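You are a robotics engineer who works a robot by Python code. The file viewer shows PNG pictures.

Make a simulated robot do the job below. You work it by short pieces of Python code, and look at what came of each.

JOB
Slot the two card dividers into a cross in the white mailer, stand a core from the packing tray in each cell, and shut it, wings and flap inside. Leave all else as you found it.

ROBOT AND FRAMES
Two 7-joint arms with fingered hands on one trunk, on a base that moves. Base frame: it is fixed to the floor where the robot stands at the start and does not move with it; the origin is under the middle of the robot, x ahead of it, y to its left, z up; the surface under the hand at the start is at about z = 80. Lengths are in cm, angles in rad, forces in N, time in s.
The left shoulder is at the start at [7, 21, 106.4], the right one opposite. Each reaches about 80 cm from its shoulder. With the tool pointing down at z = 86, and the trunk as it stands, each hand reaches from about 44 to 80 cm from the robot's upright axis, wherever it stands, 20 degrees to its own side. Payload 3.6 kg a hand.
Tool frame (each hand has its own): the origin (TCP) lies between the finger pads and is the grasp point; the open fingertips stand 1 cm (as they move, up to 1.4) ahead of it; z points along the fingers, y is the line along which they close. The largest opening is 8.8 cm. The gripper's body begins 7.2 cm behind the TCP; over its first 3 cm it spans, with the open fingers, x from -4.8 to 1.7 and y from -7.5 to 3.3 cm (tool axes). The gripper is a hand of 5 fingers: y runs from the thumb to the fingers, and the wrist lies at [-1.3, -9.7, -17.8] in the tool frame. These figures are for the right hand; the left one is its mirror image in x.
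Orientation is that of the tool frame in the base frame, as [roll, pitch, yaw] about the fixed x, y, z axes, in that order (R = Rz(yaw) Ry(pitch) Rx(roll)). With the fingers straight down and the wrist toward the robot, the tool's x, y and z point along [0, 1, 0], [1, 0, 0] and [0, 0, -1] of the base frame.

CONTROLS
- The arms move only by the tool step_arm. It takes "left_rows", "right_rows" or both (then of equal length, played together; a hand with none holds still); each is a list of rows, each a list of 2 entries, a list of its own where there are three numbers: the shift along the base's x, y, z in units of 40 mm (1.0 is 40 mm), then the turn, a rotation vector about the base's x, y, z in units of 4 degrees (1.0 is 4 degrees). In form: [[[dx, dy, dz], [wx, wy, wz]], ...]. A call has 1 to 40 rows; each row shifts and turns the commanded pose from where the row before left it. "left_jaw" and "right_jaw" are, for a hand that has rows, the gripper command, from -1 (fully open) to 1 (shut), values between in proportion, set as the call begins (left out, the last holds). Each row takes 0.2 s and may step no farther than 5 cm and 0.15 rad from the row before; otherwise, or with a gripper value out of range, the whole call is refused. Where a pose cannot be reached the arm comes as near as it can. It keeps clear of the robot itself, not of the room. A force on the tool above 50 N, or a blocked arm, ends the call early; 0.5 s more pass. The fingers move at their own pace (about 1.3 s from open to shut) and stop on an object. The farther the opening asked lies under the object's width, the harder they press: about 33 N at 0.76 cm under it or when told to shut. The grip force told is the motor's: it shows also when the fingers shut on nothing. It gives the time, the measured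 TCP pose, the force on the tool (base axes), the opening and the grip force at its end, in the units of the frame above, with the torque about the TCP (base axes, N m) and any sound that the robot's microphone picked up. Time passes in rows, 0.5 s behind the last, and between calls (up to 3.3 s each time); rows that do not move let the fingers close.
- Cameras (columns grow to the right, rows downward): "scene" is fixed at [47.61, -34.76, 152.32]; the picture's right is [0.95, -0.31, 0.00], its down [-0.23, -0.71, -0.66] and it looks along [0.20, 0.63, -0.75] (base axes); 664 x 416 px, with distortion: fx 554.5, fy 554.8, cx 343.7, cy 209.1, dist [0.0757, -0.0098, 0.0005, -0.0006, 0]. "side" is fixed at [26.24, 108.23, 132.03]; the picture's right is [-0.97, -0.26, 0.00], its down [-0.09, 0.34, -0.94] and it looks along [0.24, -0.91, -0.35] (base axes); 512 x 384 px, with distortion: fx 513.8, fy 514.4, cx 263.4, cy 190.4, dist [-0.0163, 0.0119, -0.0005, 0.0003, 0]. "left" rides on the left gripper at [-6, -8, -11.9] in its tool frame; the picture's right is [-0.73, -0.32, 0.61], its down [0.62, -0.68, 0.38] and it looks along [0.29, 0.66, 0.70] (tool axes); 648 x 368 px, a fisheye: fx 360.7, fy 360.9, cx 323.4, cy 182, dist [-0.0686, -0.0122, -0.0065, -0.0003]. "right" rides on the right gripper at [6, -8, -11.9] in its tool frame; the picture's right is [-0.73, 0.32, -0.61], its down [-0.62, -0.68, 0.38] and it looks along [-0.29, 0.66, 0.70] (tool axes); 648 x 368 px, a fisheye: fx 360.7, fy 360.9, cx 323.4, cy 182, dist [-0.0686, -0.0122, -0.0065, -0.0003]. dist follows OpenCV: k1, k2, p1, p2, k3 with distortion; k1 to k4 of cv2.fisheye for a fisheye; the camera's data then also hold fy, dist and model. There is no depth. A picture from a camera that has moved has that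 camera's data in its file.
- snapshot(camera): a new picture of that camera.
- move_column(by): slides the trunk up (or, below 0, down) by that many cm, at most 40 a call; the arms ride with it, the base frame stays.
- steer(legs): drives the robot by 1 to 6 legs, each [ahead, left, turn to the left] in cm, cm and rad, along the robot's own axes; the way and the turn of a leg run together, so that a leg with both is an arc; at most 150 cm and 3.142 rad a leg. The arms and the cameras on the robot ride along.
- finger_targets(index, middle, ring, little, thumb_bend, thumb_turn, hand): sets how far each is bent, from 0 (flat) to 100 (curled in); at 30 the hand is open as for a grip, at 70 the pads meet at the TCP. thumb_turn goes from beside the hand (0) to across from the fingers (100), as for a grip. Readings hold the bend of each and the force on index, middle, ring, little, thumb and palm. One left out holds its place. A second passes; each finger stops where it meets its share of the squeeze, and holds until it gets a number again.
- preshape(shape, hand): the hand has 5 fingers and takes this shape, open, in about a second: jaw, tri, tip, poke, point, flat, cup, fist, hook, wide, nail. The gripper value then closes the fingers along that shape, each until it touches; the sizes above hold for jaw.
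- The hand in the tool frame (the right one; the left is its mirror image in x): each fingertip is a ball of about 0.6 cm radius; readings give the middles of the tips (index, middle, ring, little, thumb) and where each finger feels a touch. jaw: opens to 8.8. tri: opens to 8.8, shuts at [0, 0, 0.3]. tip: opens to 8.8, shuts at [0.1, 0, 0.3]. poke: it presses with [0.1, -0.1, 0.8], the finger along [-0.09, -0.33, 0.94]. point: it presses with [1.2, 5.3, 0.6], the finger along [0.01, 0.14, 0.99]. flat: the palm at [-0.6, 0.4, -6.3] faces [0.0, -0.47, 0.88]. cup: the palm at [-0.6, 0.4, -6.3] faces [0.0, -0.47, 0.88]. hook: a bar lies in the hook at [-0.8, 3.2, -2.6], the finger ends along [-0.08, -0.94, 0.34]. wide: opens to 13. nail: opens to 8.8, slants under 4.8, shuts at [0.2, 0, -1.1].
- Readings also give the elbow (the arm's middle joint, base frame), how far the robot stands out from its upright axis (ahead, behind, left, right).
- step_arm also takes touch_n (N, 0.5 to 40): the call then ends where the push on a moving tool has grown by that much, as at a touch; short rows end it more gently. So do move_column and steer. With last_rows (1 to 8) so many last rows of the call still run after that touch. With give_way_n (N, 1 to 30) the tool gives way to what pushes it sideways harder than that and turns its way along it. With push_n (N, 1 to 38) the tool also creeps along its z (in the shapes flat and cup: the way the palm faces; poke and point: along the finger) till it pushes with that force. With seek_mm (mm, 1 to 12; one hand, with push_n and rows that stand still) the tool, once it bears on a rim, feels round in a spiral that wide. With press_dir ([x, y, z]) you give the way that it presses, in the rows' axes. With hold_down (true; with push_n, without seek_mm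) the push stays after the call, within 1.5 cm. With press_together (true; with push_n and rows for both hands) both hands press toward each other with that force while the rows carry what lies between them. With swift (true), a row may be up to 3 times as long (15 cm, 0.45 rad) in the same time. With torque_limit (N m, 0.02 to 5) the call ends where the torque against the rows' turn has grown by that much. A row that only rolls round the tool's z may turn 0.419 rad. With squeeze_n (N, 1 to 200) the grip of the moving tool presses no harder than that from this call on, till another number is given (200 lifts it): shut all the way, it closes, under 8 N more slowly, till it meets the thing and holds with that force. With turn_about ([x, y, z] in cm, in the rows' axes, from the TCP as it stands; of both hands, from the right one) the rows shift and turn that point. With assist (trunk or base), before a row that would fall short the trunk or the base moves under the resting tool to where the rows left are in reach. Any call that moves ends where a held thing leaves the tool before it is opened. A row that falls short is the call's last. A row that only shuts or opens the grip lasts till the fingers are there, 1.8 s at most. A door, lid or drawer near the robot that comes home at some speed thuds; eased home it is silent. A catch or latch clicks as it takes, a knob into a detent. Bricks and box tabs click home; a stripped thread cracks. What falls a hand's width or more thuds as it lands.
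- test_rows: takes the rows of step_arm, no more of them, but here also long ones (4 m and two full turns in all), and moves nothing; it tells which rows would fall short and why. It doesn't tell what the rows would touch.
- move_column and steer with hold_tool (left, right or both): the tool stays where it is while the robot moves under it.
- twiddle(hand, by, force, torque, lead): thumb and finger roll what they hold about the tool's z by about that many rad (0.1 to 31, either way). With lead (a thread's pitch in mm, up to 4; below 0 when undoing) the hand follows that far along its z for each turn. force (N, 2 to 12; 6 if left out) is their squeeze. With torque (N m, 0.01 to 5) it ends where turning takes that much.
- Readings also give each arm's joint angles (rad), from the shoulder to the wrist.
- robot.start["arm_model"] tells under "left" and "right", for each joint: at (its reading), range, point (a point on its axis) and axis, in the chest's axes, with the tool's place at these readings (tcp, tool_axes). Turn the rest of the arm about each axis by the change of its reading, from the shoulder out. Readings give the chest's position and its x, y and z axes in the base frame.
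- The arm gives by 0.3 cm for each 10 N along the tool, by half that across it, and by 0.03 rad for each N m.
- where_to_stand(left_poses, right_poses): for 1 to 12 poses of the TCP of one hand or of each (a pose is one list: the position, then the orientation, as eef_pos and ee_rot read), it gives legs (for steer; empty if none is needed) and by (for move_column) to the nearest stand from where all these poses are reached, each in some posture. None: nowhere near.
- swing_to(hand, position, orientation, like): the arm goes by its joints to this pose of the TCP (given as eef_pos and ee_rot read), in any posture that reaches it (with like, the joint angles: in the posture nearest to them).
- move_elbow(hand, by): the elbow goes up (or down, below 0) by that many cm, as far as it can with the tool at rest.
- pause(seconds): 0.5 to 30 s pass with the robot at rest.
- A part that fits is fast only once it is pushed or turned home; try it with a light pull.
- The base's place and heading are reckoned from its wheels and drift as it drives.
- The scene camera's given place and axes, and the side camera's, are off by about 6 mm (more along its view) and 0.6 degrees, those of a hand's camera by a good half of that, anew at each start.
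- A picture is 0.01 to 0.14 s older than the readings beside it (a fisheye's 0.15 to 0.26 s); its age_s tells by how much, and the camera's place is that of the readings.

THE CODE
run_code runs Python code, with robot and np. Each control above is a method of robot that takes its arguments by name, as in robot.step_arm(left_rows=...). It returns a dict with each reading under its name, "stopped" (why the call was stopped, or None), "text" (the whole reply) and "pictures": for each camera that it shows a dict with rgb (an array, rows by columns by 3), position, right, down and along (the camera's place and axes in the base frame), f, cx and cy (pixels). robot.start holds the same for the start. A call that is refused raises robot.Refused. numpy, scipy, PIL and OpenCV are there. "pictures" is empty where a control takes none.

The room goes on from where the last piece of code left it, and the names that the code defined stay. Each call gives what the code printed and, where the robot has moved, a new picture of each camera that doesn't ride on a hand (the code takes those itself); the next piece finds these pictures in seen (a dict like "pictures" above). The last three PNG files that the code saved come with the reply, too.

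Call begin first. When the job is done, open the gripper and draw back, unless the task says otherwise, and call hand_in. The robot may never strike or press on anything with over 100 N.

Request:
begin()

```text
The code runs in /workdir/runs/start0.
clock: 0.0
left_eef_pos: [48.43, 30.42, 92.67]
left_ee_rot: [-3.141, 0.001, 1.571]
left_force: [-0.6, -0.1, -0.3]
left_wrist_torque: [0.0, 0.03, 0.05]
left_opening: 8.76
left_grip_force: 0.0
left_shape: jaw
left_bend: [30.0, 30.0, 30.0, 30.0, 30.0, 97.0]
left_finger forces: [0.1, 0.0, 0.0, 0.0, 0.0, 0.0]
left_fingertips: [[-0.5, 4.89, 0.23], [0.87, 4.94, 0.26], [2.29, 5.01, 0.01], [3.56, 4.79, -1.61], [0.0, -4.98, 0.14]]
left_joint angles: [0.958, 1.272, -0.731, 2.159, 1.105, -1.408, 0.778]
left_elbow: [17.33, 49.65, 101.92]
right_eef_pos: [49.62, -11.51, 99.31]
right_ee_rot: [-3.141, 0.002, 1.571]
right_force: [-0.1, 0.0, -0.6]
right_wrist_torque: [0.01, 0.02, 0.0]
right_opening: 8.76
right_grip_force: 0.1
right_shape: jaw
right_bend: [30.0, 30.0, 30.0, 30.0, 30.0, 97.0]
right_finger forces: [0.1, 0.0, 0.0, 0.1, 0.0, 0.0]
right_fingertips: [[0.52, 4.9, 0.25], [-0.87, 5.01, 0.25], [-2.33, 5.01, -0.01], [-3.62, 4.83, -1.57], [0.0, -4.96, 0.09]]
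right_joint angles: [1.995, 0.763, -1.693, 2.08, 1.292, -1.412, 1.351]
right_elbow: [29.11, -40.46, 116.1]
trunk travel left (down, up): [-60.0, 34.0]
robot x, y, heading: [-0.02, 0.01, -0.003]
stands out: [56.0, 26.7, 57.2, 46.5]
chest position: [0.37, 0.06, 106.42]
chest axes: [[1.0, 0.0, -0.0025], [0.0, 1.0, -0.0006], [0.0025, 0.0006, 1.0]]
at 0 s; pictures: scene, side
```

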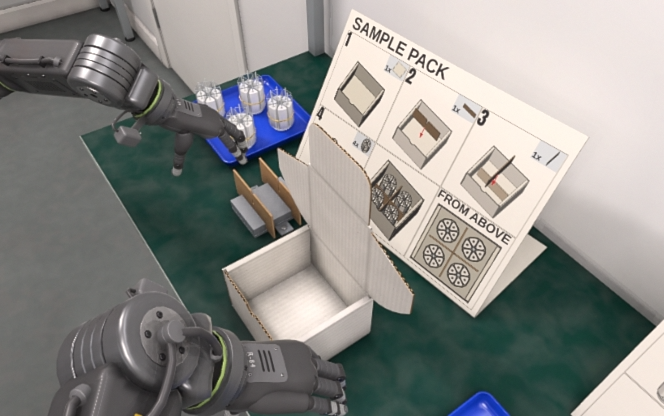

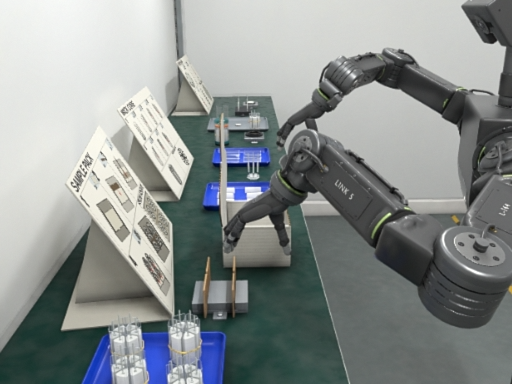

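```python
import numpy as np, cv2, json
from PIL import Image
print(robot.start.keys())
print(robot.start['arm_model'])
def save(name, rgb, scale=2, crop=None):
    im = rgb
    if crop is not None:
        x0,y0,x1,y1 = crop
        im = im[y0:y1, x0:x1]
    im = cv2.resize(np.ascontiguousarray(im), None, fx=scale, fy=scale, interpolation=cv2.INTER_CUBIC)
    Image.fromarray(im).save(name)
sc = robot.snapshot(camera='scene')
print(sc.keys())
P = sc['pictures']['scene']
print({k:v for k,v in P.items() if k!='rgb'})
save('scene.png', P['rgb'], 3, (170,0,620,380))
L = robot.snapshot(camera='left')['pictures']['left']
R_ = robot.snapshot(camera='right')['pictures']['right']
print({k:v for k,v in L.items() if k!='rgb'})
save('left.png', L['rgb'], 2)
save('right.png', R_['rgb'], 2)
```

```text
dict_keys(['stopped', 'text', 'clock', 'left_eef_pos', 'left_ee_rot', 'left_force', 'left_wrist_torque', 'left_opening', 'left_grip_force', 'left_shape', 'left_bend', 'left_finger forces', 'left_fingertips', 'left_joint angles', 'left_elbow', 'right_eef_pos', 'right_ee_rot', 'right_force', 'right_wrist_torque', 'right_opening', 'right_grip_force', 'right_shape', 'right_bend', 'right_finger forces', 'right_fingertips', 'right_joint angles', 'right_elbow', 'trunk travel left (down, up)', 'robot x, y, heading', 'stands out', 'chest position', 'chest axes', 'pictures', 'arm_model'])
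{'left': {'at': [0.95906, 1.27304, -0.73129, 2.15862, 1.10549, -1.40918, 0.77859], 'range': [[-1.15192, 2.96706], [-0.40143, 2.56563], [-2.56563, 2.56563], [0.03491, 2.51327], [-2.86234, 2.86234], [-1.41372, 1.41372], [-3.00197, 3.00197]], 'point': [[6.74, 14.17, 0.04], [6.74, 20.96, 0.04], [8.95, 29.76, -1.49], [16.88, 49.72, -4.37], [25.12, 45.26, -1.62], [38.12, 31.53, 4.25], [41.45, 31.53, -0.13]], 'axis': [[0.0, -1.0, -0.0006], [0.5723, -0.0005, 0.82], [-0.2406, -0.9561, 0.1673], [0.2012, -0.2177, -0.955], [-0.6568, 0.6934, -0.2964], [-0.5592, -0.7115, -0.4254], [-0.605, -0.0005, 0.7962]], 'slides': [False, False, False, False, False, False, False], 'tcp': [47.88, 30.28, -13.5], 'tool_axes': [[0.0001, 1.0, 0.0007], [1.0, -0.0001, 0.004], [0.004, 0.0007, -1.0]]}, 'right': {'at': [1.99474, 0.76288, -1.69349, 2.08096, 1.29189, -1.41232, 1.35071], 'range': [[-1.15192, 2.96706], [-0.40143, 2.56563], [-2.56563, 2.56563], [0.03491, 2.51327], [-2.86234, 2.86234], [-1.41372, 1.41372], [-3.00197, 3.00197]], 'point': [[6.74, -14.3, 0.02], [6.74, -21.1, 0.02], [12.79, -27.46, 2.77], [28.89, -40.21, 9.68], [34.02, -31.97, 10.73], [39.32, -12.89, 10.83], [42.64, -12.89, 6.45]], 'axis': [[0.0, -1.0, -0.0006], [0.4136, 0.0006, -0.9104], [0.6582, -0.6911, 0.2986], [-0.3336, 0.0878, 0.9386], [0.2677, 0.9635, 0.005], [0.7772, -0.219, 0.59], [0.6046, -0.0001, -0.7965]], 'slides': [False, False, False, False, False, False, False], 'tcp': [49.07, -11.63, -6.92], 'tool_axes': [[0.0006, 1.0, 0.0004], [1.0, -0.0006, 0.0035], [0.0035, 0.0004, -1.0]]}}
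dict_keys(['stopped', 'text', 'taken', 'pictures'])
{'position': array([ 47.61, -34.76, 152.32]), 'right': array([ 0.9511, -0.309 ,  0.    ]), 'down': array([-0.2317, -0.7133, -0.6615]), 'along': array([ 0.2044,  0.6291, -0.75  ]), 'f': 554.5, 'cx': 343.7, 'cy': 209.1, 'fy': 554.8, 'dist': array([ 0.0757, -0.0098,  0.0005, -0.0006,  0.    ]), 'model': 'radial', 'age_s': 0.092}
{'position': array([ 40.48,  24.34, 104.36]), 'right': array([-0.3237, -0.7265, -0.6062]), 'down': array([-0.6817,  0.6234, -0.383 ]), 'along': array([ 0.6561,  0.2892, -0.697 ]), 'f': 360.7, 'cx': 323.4, 'cy': 182.0, 'fy': 360.9, 'dist': array([-0.0686, -0.0122, -0.0065, -0.0003]), 'model': 'fisheye', 'age_s': 0.192}
at 0 s; pictures: scene.png, left.png, right.png
```

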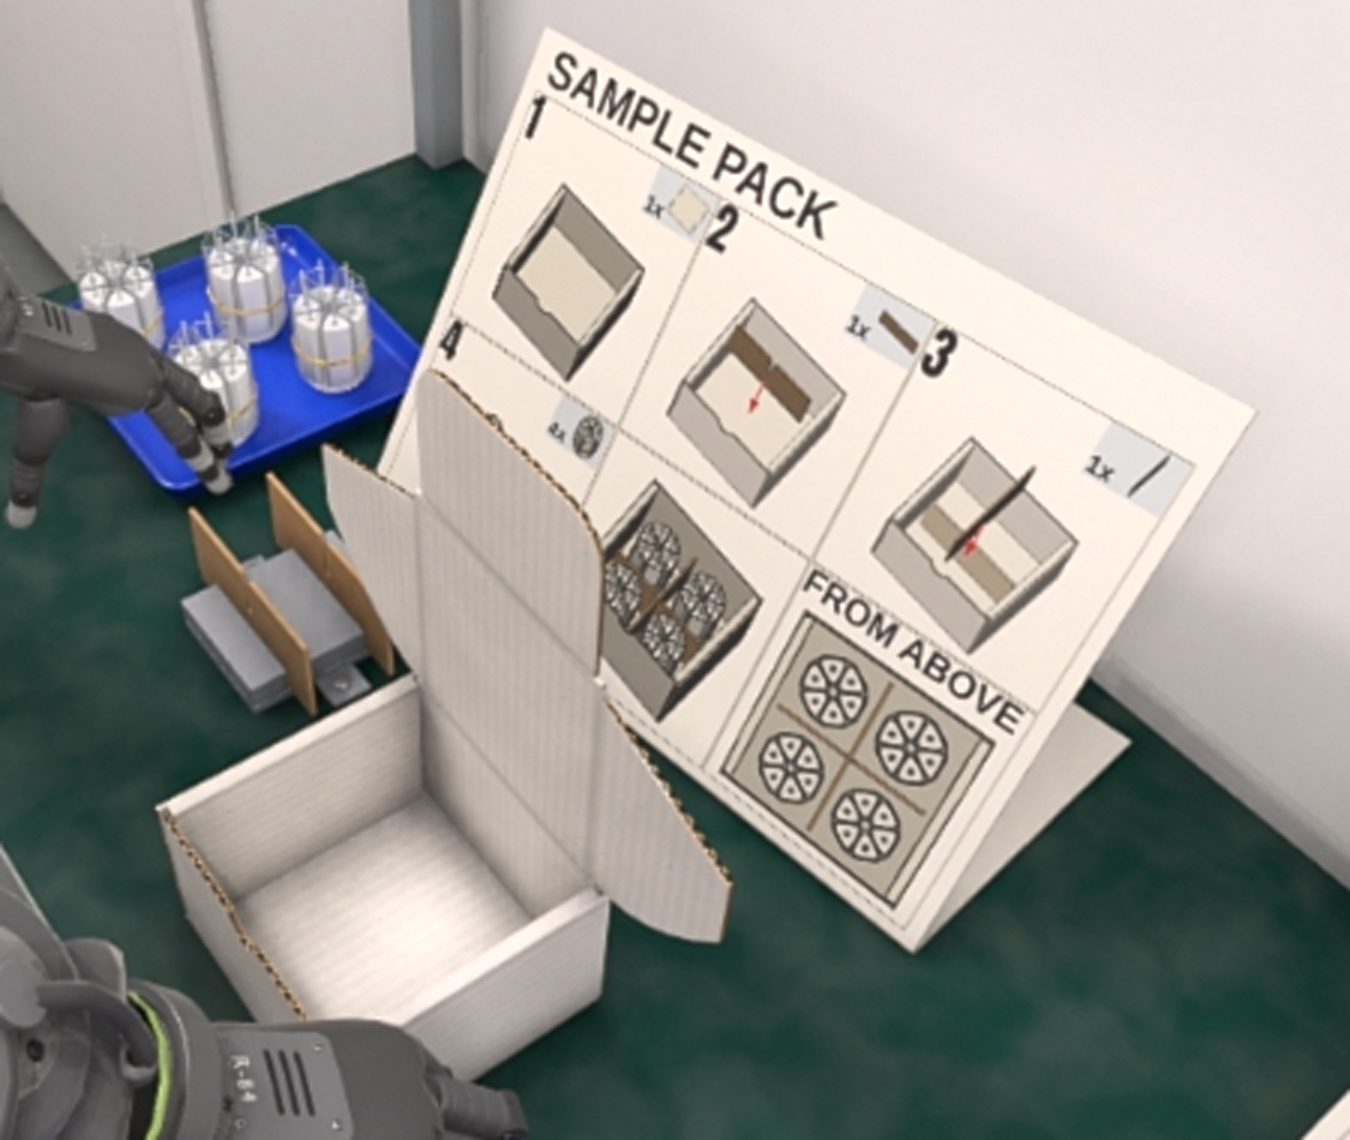

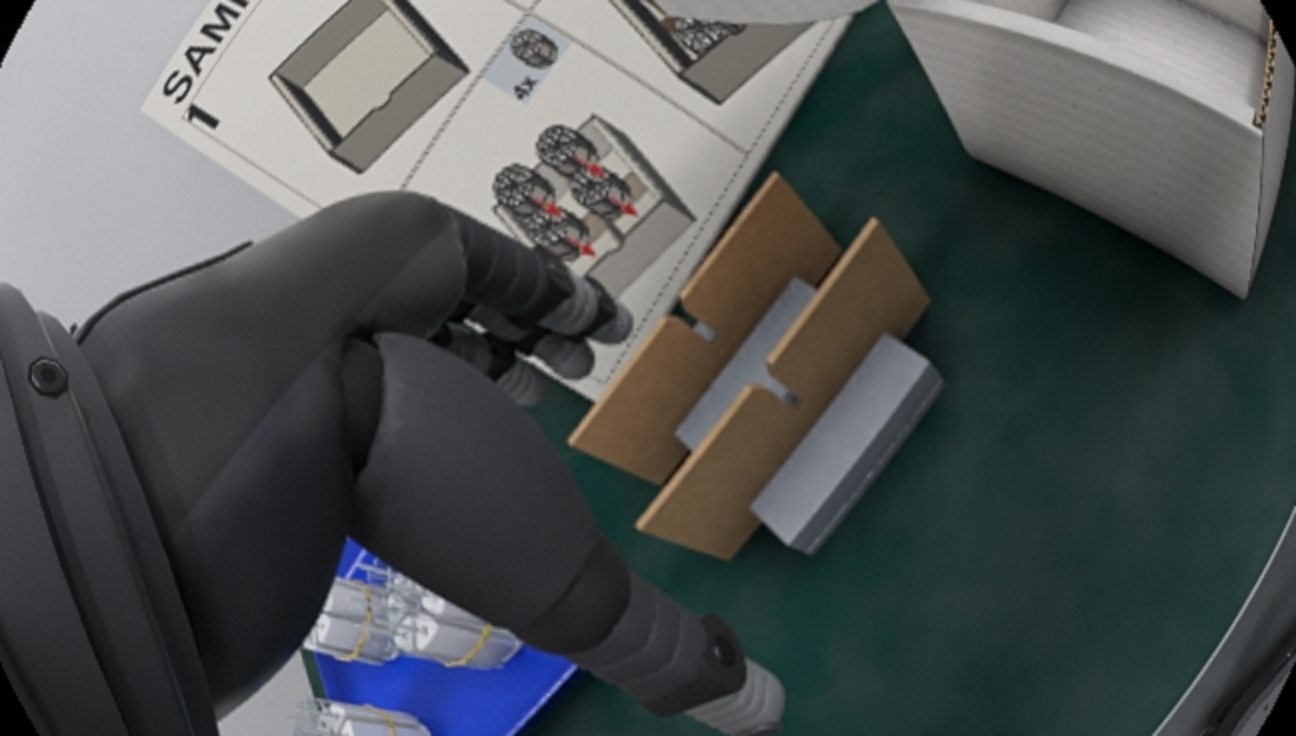

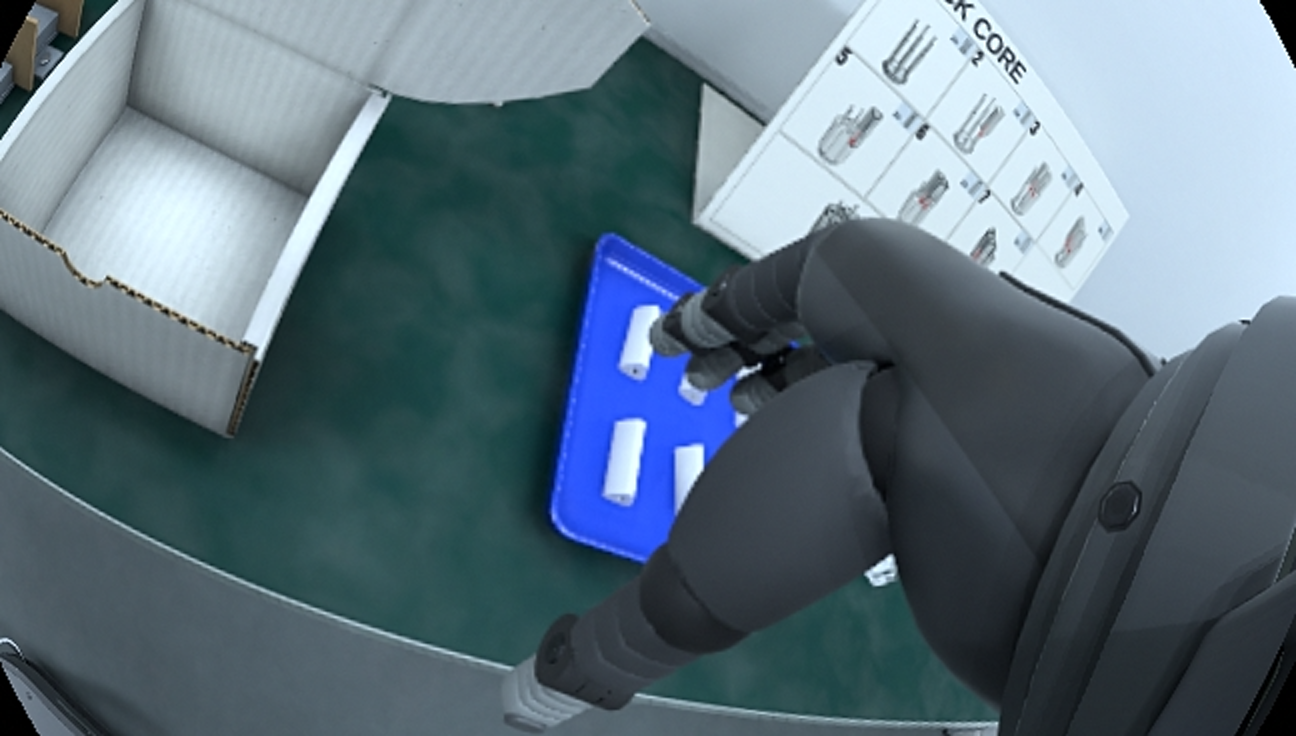

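```python
from scipy.spatial.transform import Rotation as Rot
np.set_printoptions(precision=2, suppress=True, linewidth=160)
def camR(P):
    return np.array([P['right'],P['down'],P['along']],float)
def Kmat(P): return np.array([[P['f'],0,P['cx']],[0,P.get('fy',P['f']),P['cy']],[0,0,1.]])
def ray(P,u,v):
    pt=np.array([[[u,v]]],float)
    if P.get('model')=='fisheye':
        n=cv2.fisheye.undistortPoints(pt,Kmat(P),np.array(P['dist'],float).reshape(4,1))[0,0]
    else:
        n=cv2.undistortPoints(pt,Kmat(P),np.array(P['dist'],float))[0,0]
    d=camR(P).T@np.array([n[0],n[1],1.]); return d/np.linalg.norm(d)
def proj(P,X):
    X=np.atleast_2d(np.array(X,float)); Xc=(X-P['position'])@camR(P).T
    if P.get('model')=='fisheye':
        r=np.hypot(Xc[:,0],Xc[:,1])+1e-12; th=np.arctan2(r,Xc[:,2]); k=P['dist']
        td=th*(1+k[0]*th**2+k[1]*th**4+k[2]*th**6+k[3]*th**8)
        return np.c_[P['f']*td*Xc[:,0]/r+P['cx'],P['fy']*td*Xc[:,1]/r+P['cy']]
    p,_=cv2.projectPoints(Xc.reshape(-1,1,3),np.zeros(3),np.zeros(3),Kmat(P),np.array(P['dist'],float))
    return p.reshape(-1,2)
def onz(P,u,v,z):
    d=ray(P,u,v); return P['position']+d*(z-P['position'][2])/d[2]
def onplane(P,u,v,p0,n):
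    d=ray(P,u,v); n=np.array(n,float); return P['position']+d*((np.array(p0)-P['position'])@n)/(d@n)
def tri(obs):
    A=np.zeros((3,3));b=np.zeros(3)
    for P,u,v in obs:
        d=ray(P,u,v);M=np.eye(3)-np.outer(d,d);A+=M;b+=M@P['position']
    X=np.linalg.solve(A,b)
    err=[float(np.linalg.norm(np.cross(X-P['position'],ray(P,u,v)))) for P,u,v in obs]
    return X,np.round(err,2)
def snap(c): return robot.snapshot(camera=c)['pictures'][c]
def view(name,P,crop=None,scale=None,pts=None,grid=True,lines=None):
    im=P['rgb']; H,W=im.shape[:2]
    if crop is None: crop=(0,0,W,H)
    x0,y0,x1,y1=[int(c) for c in crop]; x0=max(x0,0);y0=max(y0,0);x1=min(x1,W);y1=min(y1,H)
    if scale is None: scale=max(1,int(min(1300/(x1-x0),1000/(y1-y0))))
    im=cv2.resize(np.ascontiguousarray(im[y0:y1,x0:x1]),None,fx=scale,fy=scale,interpolation=cv2.INTER_CUBIC)
    f=lambda u,v:(int(round((u-x0+.5)*scale-.5)),int(round((v-y0+.5)*scale-.5)))
    if grid:
        st=10 if scale>=6 else (20 if scale>=3 else 50)
        for u in range((x0//st+1)*st,x1,st):
            a=f(u,y0); cv2.line(im,(a[0],0),(a[0],8),(255,255,0),1); cv2.putText(im,str(u),(a[0]-12,20),cv2.FONT_HERSHEY_SIMPLEX,.4,(255,60,0),1)
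            for v in range((y0//st+1)*st,y1,st):
                cv2.circle(im,f(u,v),1,(255,0,255),-1)
        for v in range((y0//st+1)*st,y1,st):
            a=f(x0,v); cv2.line(im,(0,a[1]),(8,a[1]),(255,255,0),1); cv2.putText(im,str(v),(10,a[1]+4),cv2.FONT_HERSHEY_SIMPLEX,.4,(255,60,0),1)
    if pts is not None:
        for u,v in proj(P,pts):
            if abs(u)<5000 and abs(v)<5000: cv2.drawMarker(im,f(u,v),(255,0,0),cv2.MARKER_CROSS,9,1)
    if lines is not None:
        for a,b in lines:
            q=proj(P,np.linspace(a,b,12))
            if np.abs(q).max()<5000:
                cv2.polylines(im,[np.array([f(*p) for p in q],np.int32)],False,(0,255,0),1)
    Image.fromarray(im).save(name)
S0=snap('scene'); D0=snap('side'); L0=L; R0=R_
view('a.png',S0,(210,110,430,370))
view('b.png',D0,(60,100,320,384))
view('c.png',L0,(260,0,648,300))
```

```text
at 0 s; pictures: a.png, b.png, c.png
```

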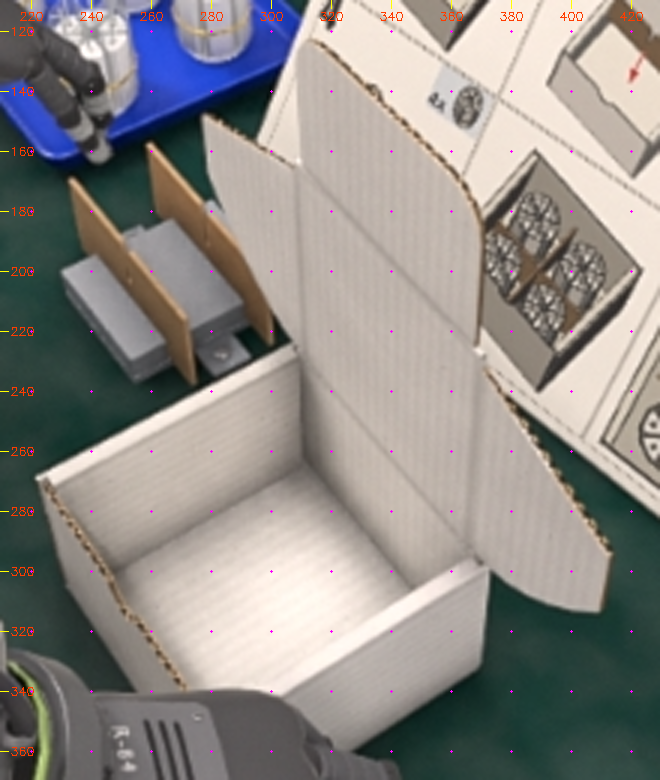

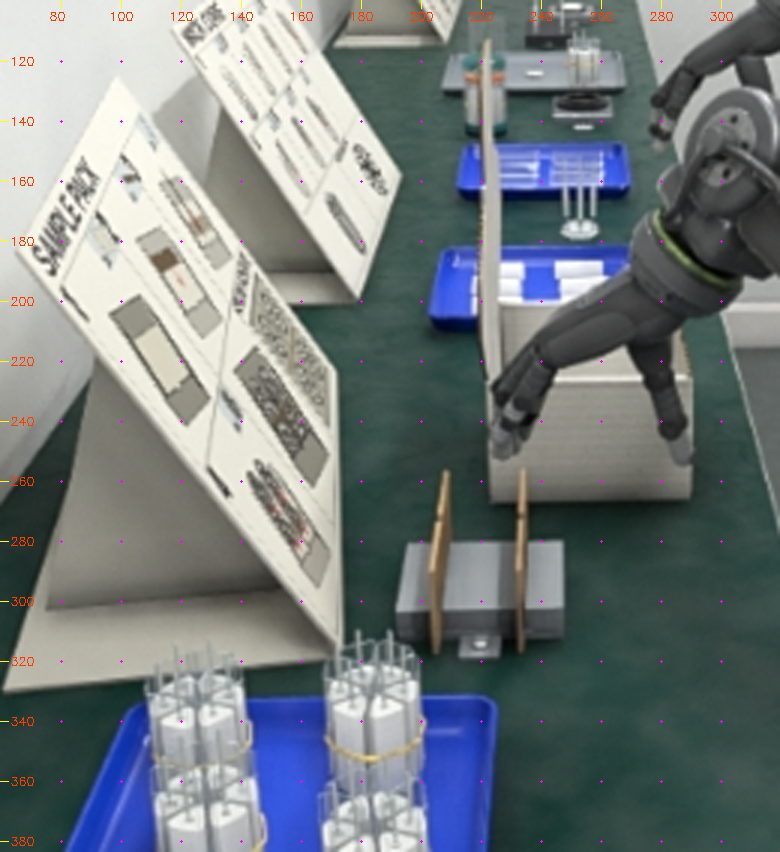

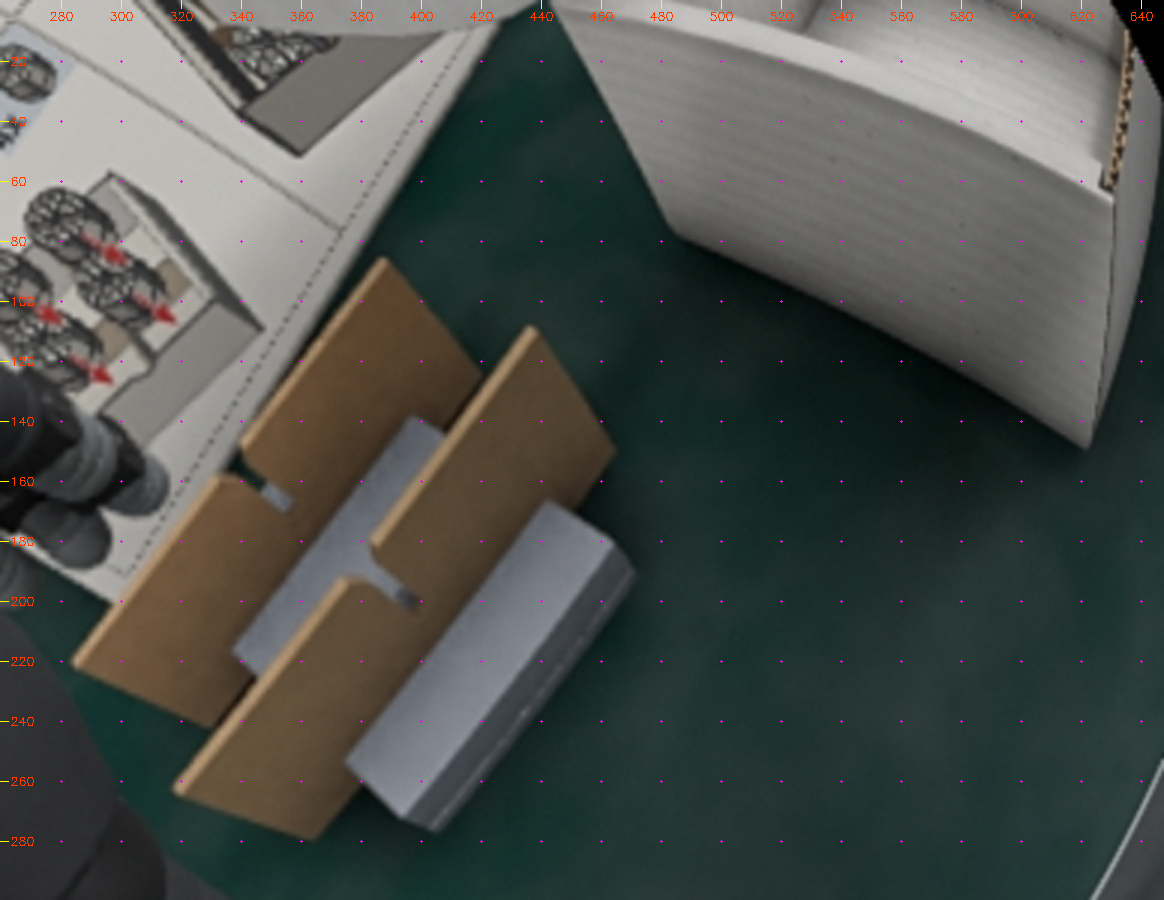

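```python
print('A-y',tri([(L0,437,109),(D0,234,256),(S0,272.5,220)]))
print('A+y',tri([(L0,318,262),(D0,233,289),(S0,233,169.5)]))
print('B-y',tri([(L0,387,86),(D0,208.5,257)]))
print('B+y',tri([(L0,284,220),(D0,204,290),(S0,260,158)]))
print('A-y bot',tri([(L0,465,150),(S0,274,237.5)]))
print('A+y bot',tri([(L0,364,279),(D0,233,317)]))
print('box FL top',tri([(L0,631,65),(D0,290.5,226),(S0,222,269)]))
print('box FL bot',tri([(L0,622,149),(D0,290,266),(S0,232,306)]))
print('box BL bot',tri([(L0,485,78),(D0,223.5,266)]))
print('box BR top',tri([(R0,195,47),(S0,372.5,299)]))
print('box FR bot',onz(R0,116,218,80), 'FR top', onz(R0,129,174,87.3))
print('box BR bot',onz(S0,370,331,80))
print('inner BL bot',tri([(R0,64,53),(S0,311,264)]))
view('a.png',R0,(0,0,340,240))
view('b.png',S0,(170,60,330,180))
```

```text
A-y (array([54.99, 22.59, 85.68]), array([1.05, 0.65, 0.58]))
A+y (array([51.26, 34.92, 86.02]), array([1.1 , 0.64, 0.69]))
B-y (array([60.18, 24.02, 85.58]), array([0.89, 0.89]))
B+y (array([56.07, 36.32, 86.01]), array([1.09, 0.75, 0.56]))
A-y bot (array([54.48, 22.32, 81.84]), array([0.36, 0.36]))
A+y bot (array([51.78, 34.82, 79.86]), array([0.63, 0.63]))
box FL top (array([45.86, 12.79, 89.06]), array([0.99, 0.81, 0.45]))
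box FL bot (array([45.87, 12.68, 79.53]), array([0.98, 0.68, 0.53]))
box BL bot (array([59.81, 16.49, 79.43]), array([0.71, 0.71]))
box BR top (array([63.32,  1.41, 90.06]), array([0.01, 0.01]))
box FR bot [51.12 -2.3  80.  ] FR top [52.06 -1.84 87.3 ]
box BR bot [63.67  2.29 80.  ]
inner BL bot (array([58.23, 13.85, 83.1 ]), array([0.29, 0.29]))
at 0 s; pictures: a.png, b.png
```

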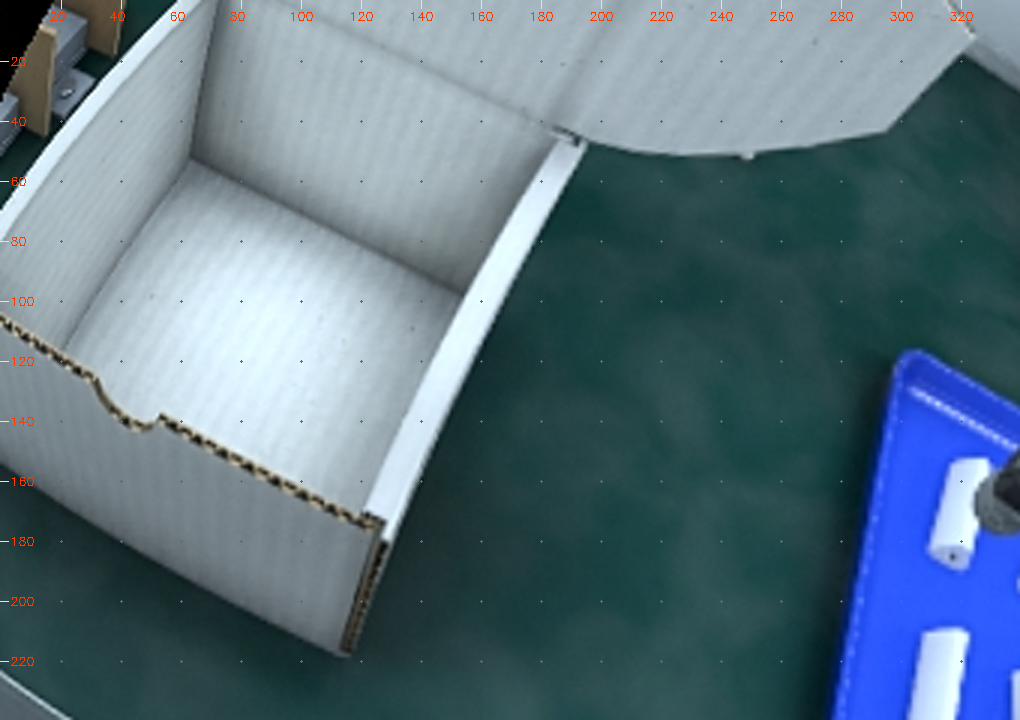

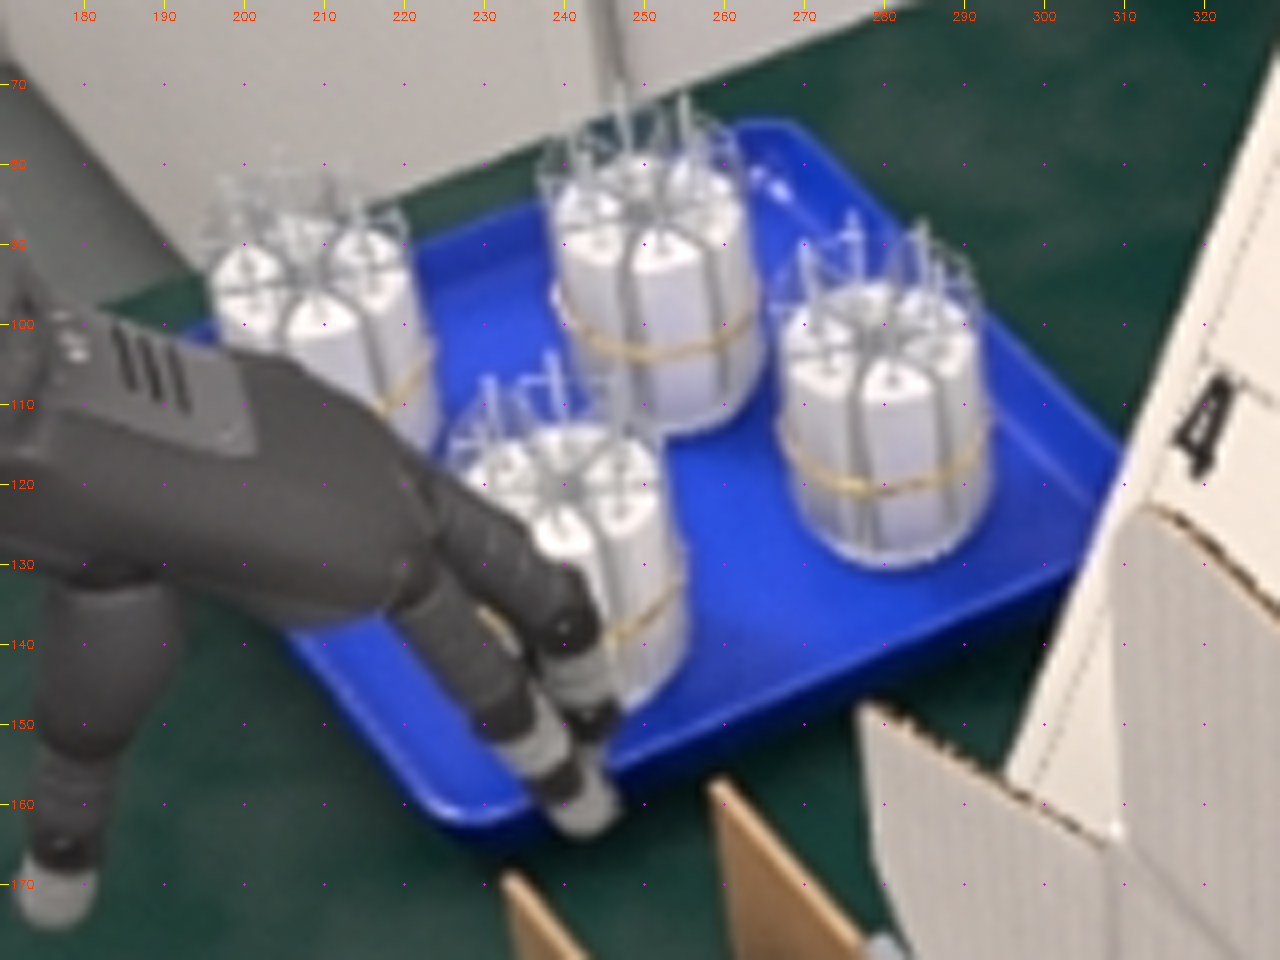

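```python
ST={'r':robot.start}
def upd(r):
    if 'left_eef_pos' in r: ST['r']=r
    return r
def pos(h): return np.array(ST['r'][h+'_eef_pos'],float)
def rot(h): return Rot.from_euler('xyz',ST['r'][h+'_ee_rot']).as_matrix()
def eul(R): return list(Rot.from_matrix(R).as_euler('xyz'))
def Rz(d): return Rot.from_euler('z',d,degrees=True).as_matrix()
def Rx(d): return Rot.from_euler('x',d,degrees=True).as_matrix()
def Ry(d): return Rot.from_euler('y',d,degrees=True).as_matrix()
def Rax(a,d): a=np.array(a,float); return Rot.from_rotvec(a/np.linalg.norm(a)*np.radians(d)).as_matrix()
RD=np.array([[0,1,0],[1,0,0],[0,0,-1.]]).T
def mkrows(p0,R0,p1,R1,step=2.5,rstep=0.1,n=None):
    dp=np.array(p1,float)-p0; w=Rot.from_matrix(R1@R0.T).as_rotvec()
    if n is None: n=max(1,int(np.ceil(np.linalg.norm(dp)/step)),int(np.ceil(np.linalg.norm(w)/rstep)))
    return [[list(dp/n/4),list(np.degrees(w)/n/4)] for _ in range(n)]
def rep(r=None,hs=('left','right')):
    r=r or ST['r']
    print('t',r.get('clock'),'stopped:',r.get('stopped'))
    for h in hs:
        print(' ',h,'p',r[h+'_eef_pos'],'rot',r[h+'_ee_rot'],'F',r[h+'_force'],'open',r[h+'_opening'],'gf',r[h+'_grip_force'],'ff',r[h+'_finger forces'])
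        print('     q',r[h+'_joint angles'],'elbow',r[h+'_elbow'])
    for k in r:
        if 'sound' in k or 'heard' in k: print('  ',k,r[k])
def move(h,p=None,R=None,d=None,step=2.5,rstep=0.1,jaw=None,quiet=False,n=None,**kw):
    p0,R0=pos(h),rot(h)
    if p is None: p=p0+(np.array(d,float) if d is not None else 0)
    if R is None: R=R0
    rows=mkrows(p0,R0,p,R,step,rstep,n)
    while rows:
        a={h+'_rows':rows[:40]}; rows=rows[40:]
        if jaw is not None: a[h+'_jaw']=jaw
        r=upd(robot.step_arm(**a,**kw))
        if r['stopped']: break
    e=np.linalg.norm(pos(h)-p); er=np.degrees(np.linalg.norm(Rot.from_matrix(rot(h)@R.T).as_rotvec()))
    if not quiet or r['stopped'] or e>0.4 or er>2:
        print(f'move {h}: err {e:.2f} cm {er:.1f} deg'); rep(r,(h,))
    return r
def test(h,p,R=None,p0=None,R0=None):
    R=rot(h) if R is None else R
    rows=mkrows(pos(h),rot(h),p,R,4,0.14)
    return robot.test_rows(**{h+'_rows':rows[:40]})['text']
r=upd(robot.move_column(by=14)); print(r['text'])
```

```text
clock: 2.2
left_eef_pos: [48.3, 30.4, 106.51]
left_ee_rot: [-3.141, 0.001, 1.571]
left_force: [-0.6, -0.4, 0.3]
left_wrist_torque: [0.0, 0.0, -0.03]
left_opening: 8.76
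left_grip_force: 0.1
left_shape: jaw
left_bend: [30.0, 30.0, 30.0, 30.0, 30.0, 97.0]
left_finger forces: [0.0, 0.0, 0.1, 0.1, 0.1, 0.1]
left_fingertips: [[-0.5, 4.89, 0.23], [0.87, 4.94, 0.26], [2.29, 5.01, 0.01], [3.56, 4.79, -1.61], [0.0, -4.98, 0.14]]
left_joint angles: [0.956, 1.272, -0.728, 2.159, 1.107, -1.41, 0.778]
left_elbow: [17.29, 50.01, 115.81]
right_eef_pos: [49.59, -11.49, 113.18]
right_ee_rot: [-3.141, 0.002, 1.571]
right_force: [0.1, 0.1, -0.3]
right_wrist_torque: [0.02, -0.01, 0.0]
right_opening: 8.76
right_grip_force: 0.0
right_shape: jaw
right_bend: [30.0, 30.0, 30.0, 30.0, 30.0, 97.0]
right_finger forces: [0.0, 0.0, 0.1, 0.0, 0.0, 0.1]
right_fingertips: [[0.52, 4.9, 0.25], [-0.87, 5.01, 0.25], [-2.33, 5.01, -0.01], [-3.62, 4.83, -1.57], [0.0, -4.96, 0.09]]
right_joint angles: [1.997, 0.763, -1.696, 2.08, 1.293, -1.41, 1.353]
right_elbow: [29.32, -39.99, 130.07]
trunk travel left (down, up): [-74.0, 20.0]
robot x, y, heading: [-0.02, 0.01, -0.003]
stands out: [56.0, 26.7, 57.2, 46.5]
chest position: [0.13, 0.02, 120.38]
chest axes: [[1.0, 0.0, -0.0022], [0.0, 1.0, -0.0006], [0.0022, 0.0006, 1.0]]
at 2 s; pictures: scene, side
```

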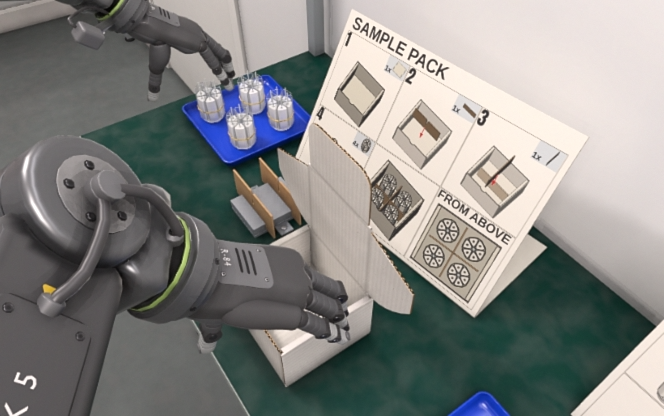

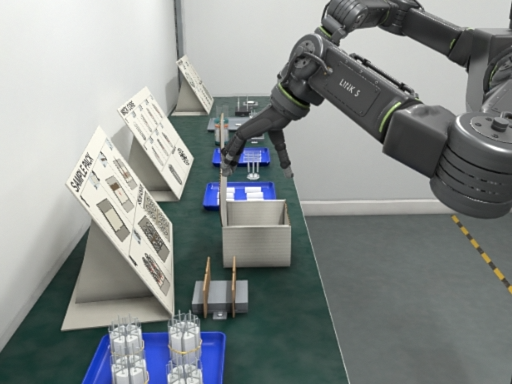

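```python
from scipy.optimize import least_squares
AM=robot.start['arm_model']
def fk(h,q,full=False):
    m=AM[h]; R=np.eye(3); t=np.zeros(3); pts=[]
    for i in range(7):
        a=np.array(m['axis'][i]); a=a/np.linalg.norm(a); p=np.array(m['point'][i])
        pts.append(R@p+t)
        Ri=Rot.from_rotvec(a*(q[i]-m['at'][i])).as_matrix()
        t=R@(p-Ri@p)+t; R=R@Ri
    P=R@np.array(m['tcp'])+t; RR=R@np.array(m['tool_axes']).T
    return (P,RR,np.array(pts)) if full else (P,RR)
def chest():
    return np.array(ST['r']['chest position']),np.array(ST['r']['chest axes']).T
def ik(h,p,R,q0=None,cz=None,tries=1,marg=0.03,wreg=0.02):
    c,C=chest()
    if cz is not None: c=np.array([c[0],c[1],cz])
    pc=C.T@(np.array(p)-c); Rc=C.T@R
    rg=np.array(AM[h]['range']); lo,hi=rg[:,0]+marg,rg[:,1]-marg; mid=rg.mean(1); hw=(rg[:,1]-rg[:,0])/2
    if q0 is None: q0=np.array(ST['r'][h+'_joint angles'])
    def f(q):
        P,RR=fk(h,q); return np.r_[P-pc,20*Rot.from_matrix(RR@Rc.T).as_rotvec(),wreg*10*((q-mid)/hw)**3]
    out=[]
    for k in range(tries):
        s=np.clip(q0 if k==0 else np.random.uniform(lo,hi),lo+1e-4,hi-1e-4)
        o=least_squares(f,s,bounds=(lo,hi),max_nfev=60)
        out.append((np.linalg.norm(o.fun[:6]),o.x,c+C@fk(h,o.x,True)[2][3],o.cost))
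    return out[0] if tries==1 else sorted(out,key=lambda x:x[3])
c,C=chest()
for h in ('left','right'):
    P,RR=fk(h,ST['r'][h+'_joint angles']); print(c+C@P,pos(h))
CAL={'left':[],'right':[]}
def calshot(h):
    P=snap(h); P['tp']=pos(h); P['tR']=rot(h); CAL[h].append(P); return P
L0['tp']=np.array(robot.start['left_eef_pos']); L0['tR']=Rot.from_euler('xyz',robot.start['left_ee_rot']).as_matrix(); CAL['left'].append(L0)
R0['tp']=np.array(robot.start['right_eef_pos']); R0['tR']=Rot.from_euler('xyz',robot.start['right_ee_rot']).as_matrix(); CAL['right'].append(R0)
L1=calshot('left'); R1=calshot('right')
for P in (L0,L1,R0,R1):
    print(P['tR'].T@(P['position']-P['tp']), (P['tR'].T@camR(P).T).T.ravel())
view('a.png',L1); view('b.png',R1)
```

```text
[ 47.95  30.24 106.73] [ 48.3   30.4  106.51]
[ 49.21 -11.62 113.38] [ 49.59 -11.49 113.18]
[ -6.09  -7.96 -11.68] [-0.73 -0.32  0.61  0.62 -0.68  0.38  0.29  0.66  0.7 ]
[ -6.03  -7.98 -11.82] [-0.72 -0.32  0.61  0.62 -0.68  0.38  0.29  0.66  0.7 ]
[  5.83  -8.18 -11.72] [-0.73  0.32 -0.61 -0.62 -0.68  0.38 -0.29  0.66  0.7 ]
[  5.94  -8.02 -11.91] [-0.73  0.32 -0.6  -0.62 -0.68  0.38 -0.29  0.66  0.7 ]
at 2 s; pictures: a.png, b.png
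```

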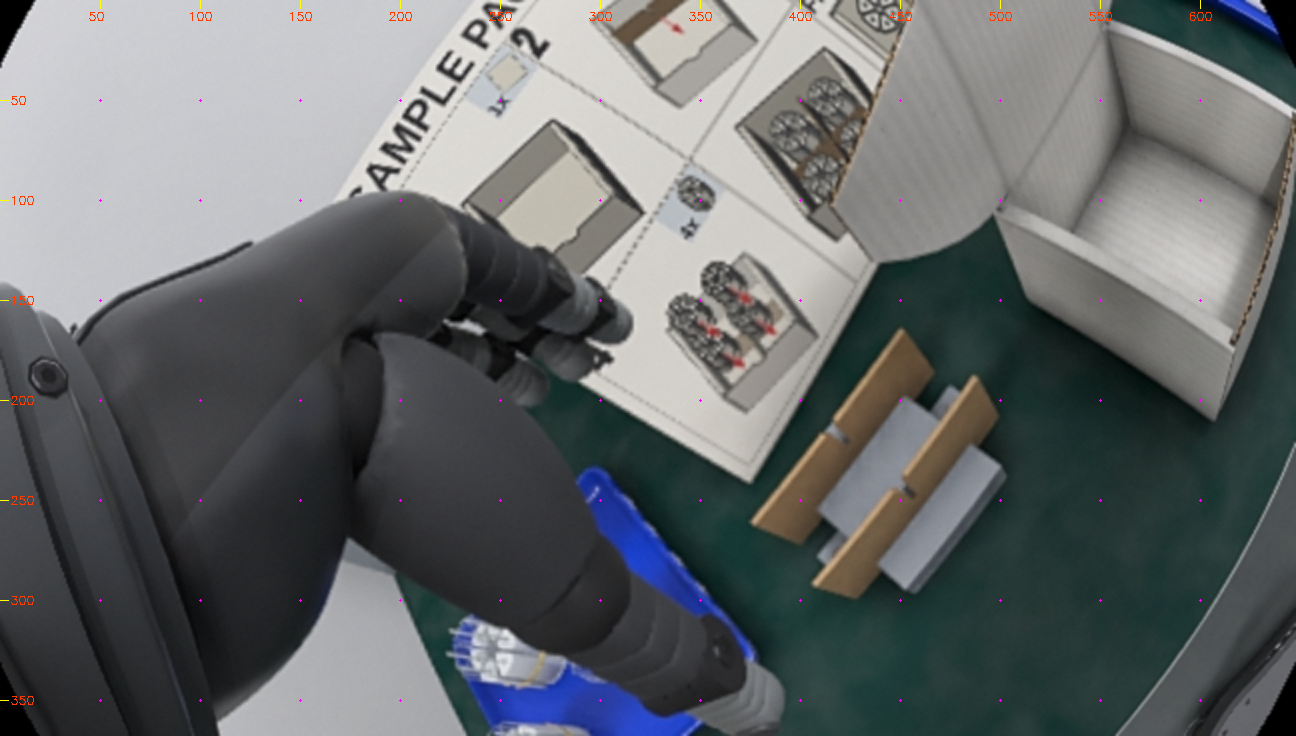

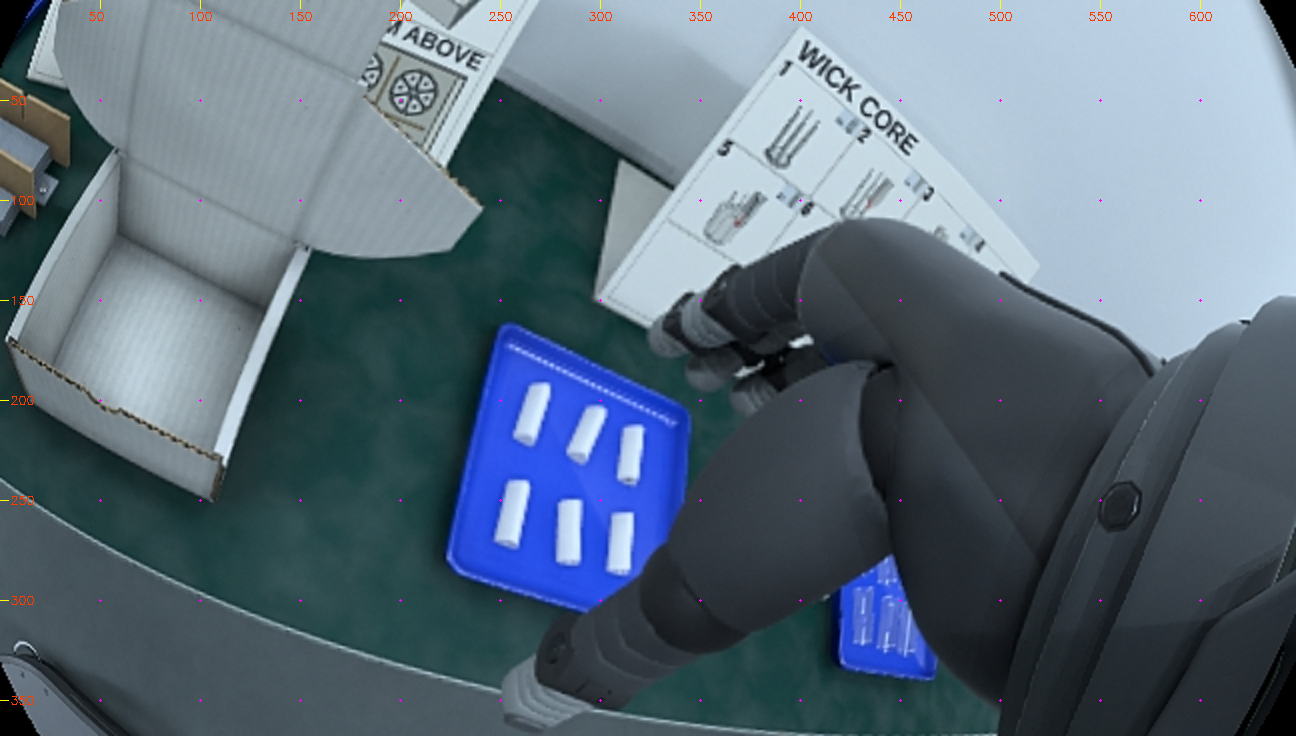

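```python
TH=15.3
def T(u,v,z): return Rz(TH)@np.array([u,v,z],float)
def Ti(p): return (Rz(-TH)@np.array(p,float).T).T
poses=[((47,24,103),-15),((47,23,102),-45),((47,25,101),-72),((48,42,99),-45),((46,40,99),-5)]
q=None
for p,y in poses:
    e,q,el,_=ik('left',p,Rz(y)@RD,q); print(round(e,2),q,el)
e,q,el,_=ik('right',(45,-25,104),Rz(30)@RD); print(round(e,2),q,el)
print(test('right',(45,-25,104),Rz(30)@RD))
print(test('left',(47,24,103),Rz(-15)@RD))
```

```text
0.0 [ 1.64  1.28 -1.64  2.22  1.14 -1.07  0.79] [ 18.45  49.53 121.04]
0.0 [ 1.45  1.27 -1.45  2.07  1.53 -0.94  0.01] [ 18.56  49.47 119.32]
0.0 [ 1.48  1.23 -1.51  1.85  1.96 -1.05 -0.76] [ 19.71  48.97 119.42]
0.0 [ 1.1   1.46 -1.16  1.61  1.95 -1.01 -0.78] [ 12.87  51.15 118.64]
0.0 [ 0.1   1.67 -0.28  2.03  1.27 -0.77  0.51] [  9.44  51.59 122.83]
0.0 [ 1.51  1.38 -1.46  2.22  1.37 -1.01  0.37] [ 15.64 -50.61 120.2 ]
every row is in reach
right fingertips at the last pose, as now bent (base frame): [[48.9, -22.2, 103.9], [49.6, -23.3, 103.8], [50.3, -24.6, 104.1], [50.8, -25.8, 105.7], [40.5, -27.6, 104.0]]
every row is in reach
left fingertips at the last pose, as now bent (base frame): [[51.5, 22.2, 103.0], [52.0, 23.5, 102.9], [52.4, 24.9, 103.2], [52.5, 26.2, 104.8], [42.1, 25.2, 103.1]]
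at 2 s; pictures: scene, side
```

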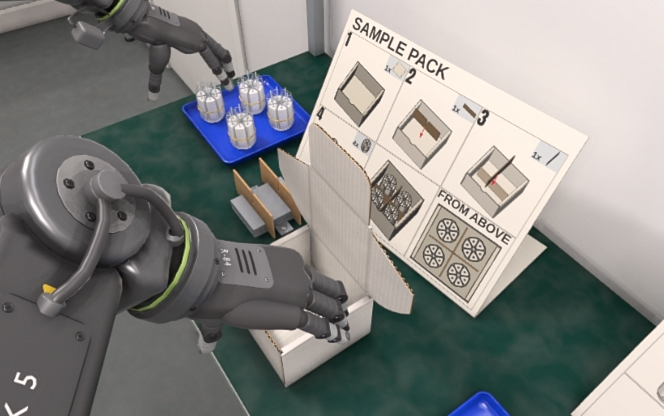

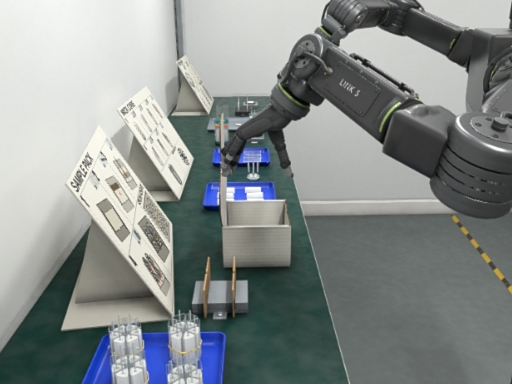

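```python
move('right',(47,-22,102),Rz(45)@RD); R2=calshot('right')
move('left',(47,24,103),Rz(-15)@RD); L2=calshot('left')
move('left',(47,23,102),Rz(-45)@RD); L3=calshot('left')
view('a.png',R2); view('b.png',L2); view('c.png',L3)
```

```text
move right: err 0.17 cm 0.2 deg
t 5.1 stopped: None
  right p [46.93, -22.15, 102.05] rot [-3.141, -0.002, 2.354] F [-0.1, -0.2, 0.5] open 8.76 gf 0.1 ff [0.0, 0.0, 0.0, 0.0, 0.0, 0.0]
     q [1.738, 1.26, -1.782, 2.1, 1.552, -0.853, 0.065] elbow [19.08, -49.64, 122.03]
move left: err 0.15 cm 0.3 deg
t 7.1 stopped: None
  left p [47.08, 23.87, 103.02] rot [3.137, -0.002, 1.309] F [-0.4, 0.4, -0.4] open 8.76 gf 0.1 ff [0.0, 0.2, 0.1, 0.0, 0.0, 0.0]
     q [0.988, 1.222, -0.908, 2.241, 1.073, -1.267, 0.705] elbow [18.81, 49.46, 115.22]
move left: err 0.09 cm 0.4 deg
t 8.9 stopped: None
  left p [46.91, 23.01, 101.99] rot [-3.135, -0.002, 0.787] F [-0.7, 0.9, -0.1] open 8.76 gf 0.0 ff [0.0, 0.0, 0.0, 0.0, 0.1, 0.0]
     q [0.965, 1.22, -0.895, 2.091, 1.438, -1.112, 0.007] elbow [18.26, 48.99, 114.88]
at 9 s; pictures: scene, side, a.png, b.png, c.png
```

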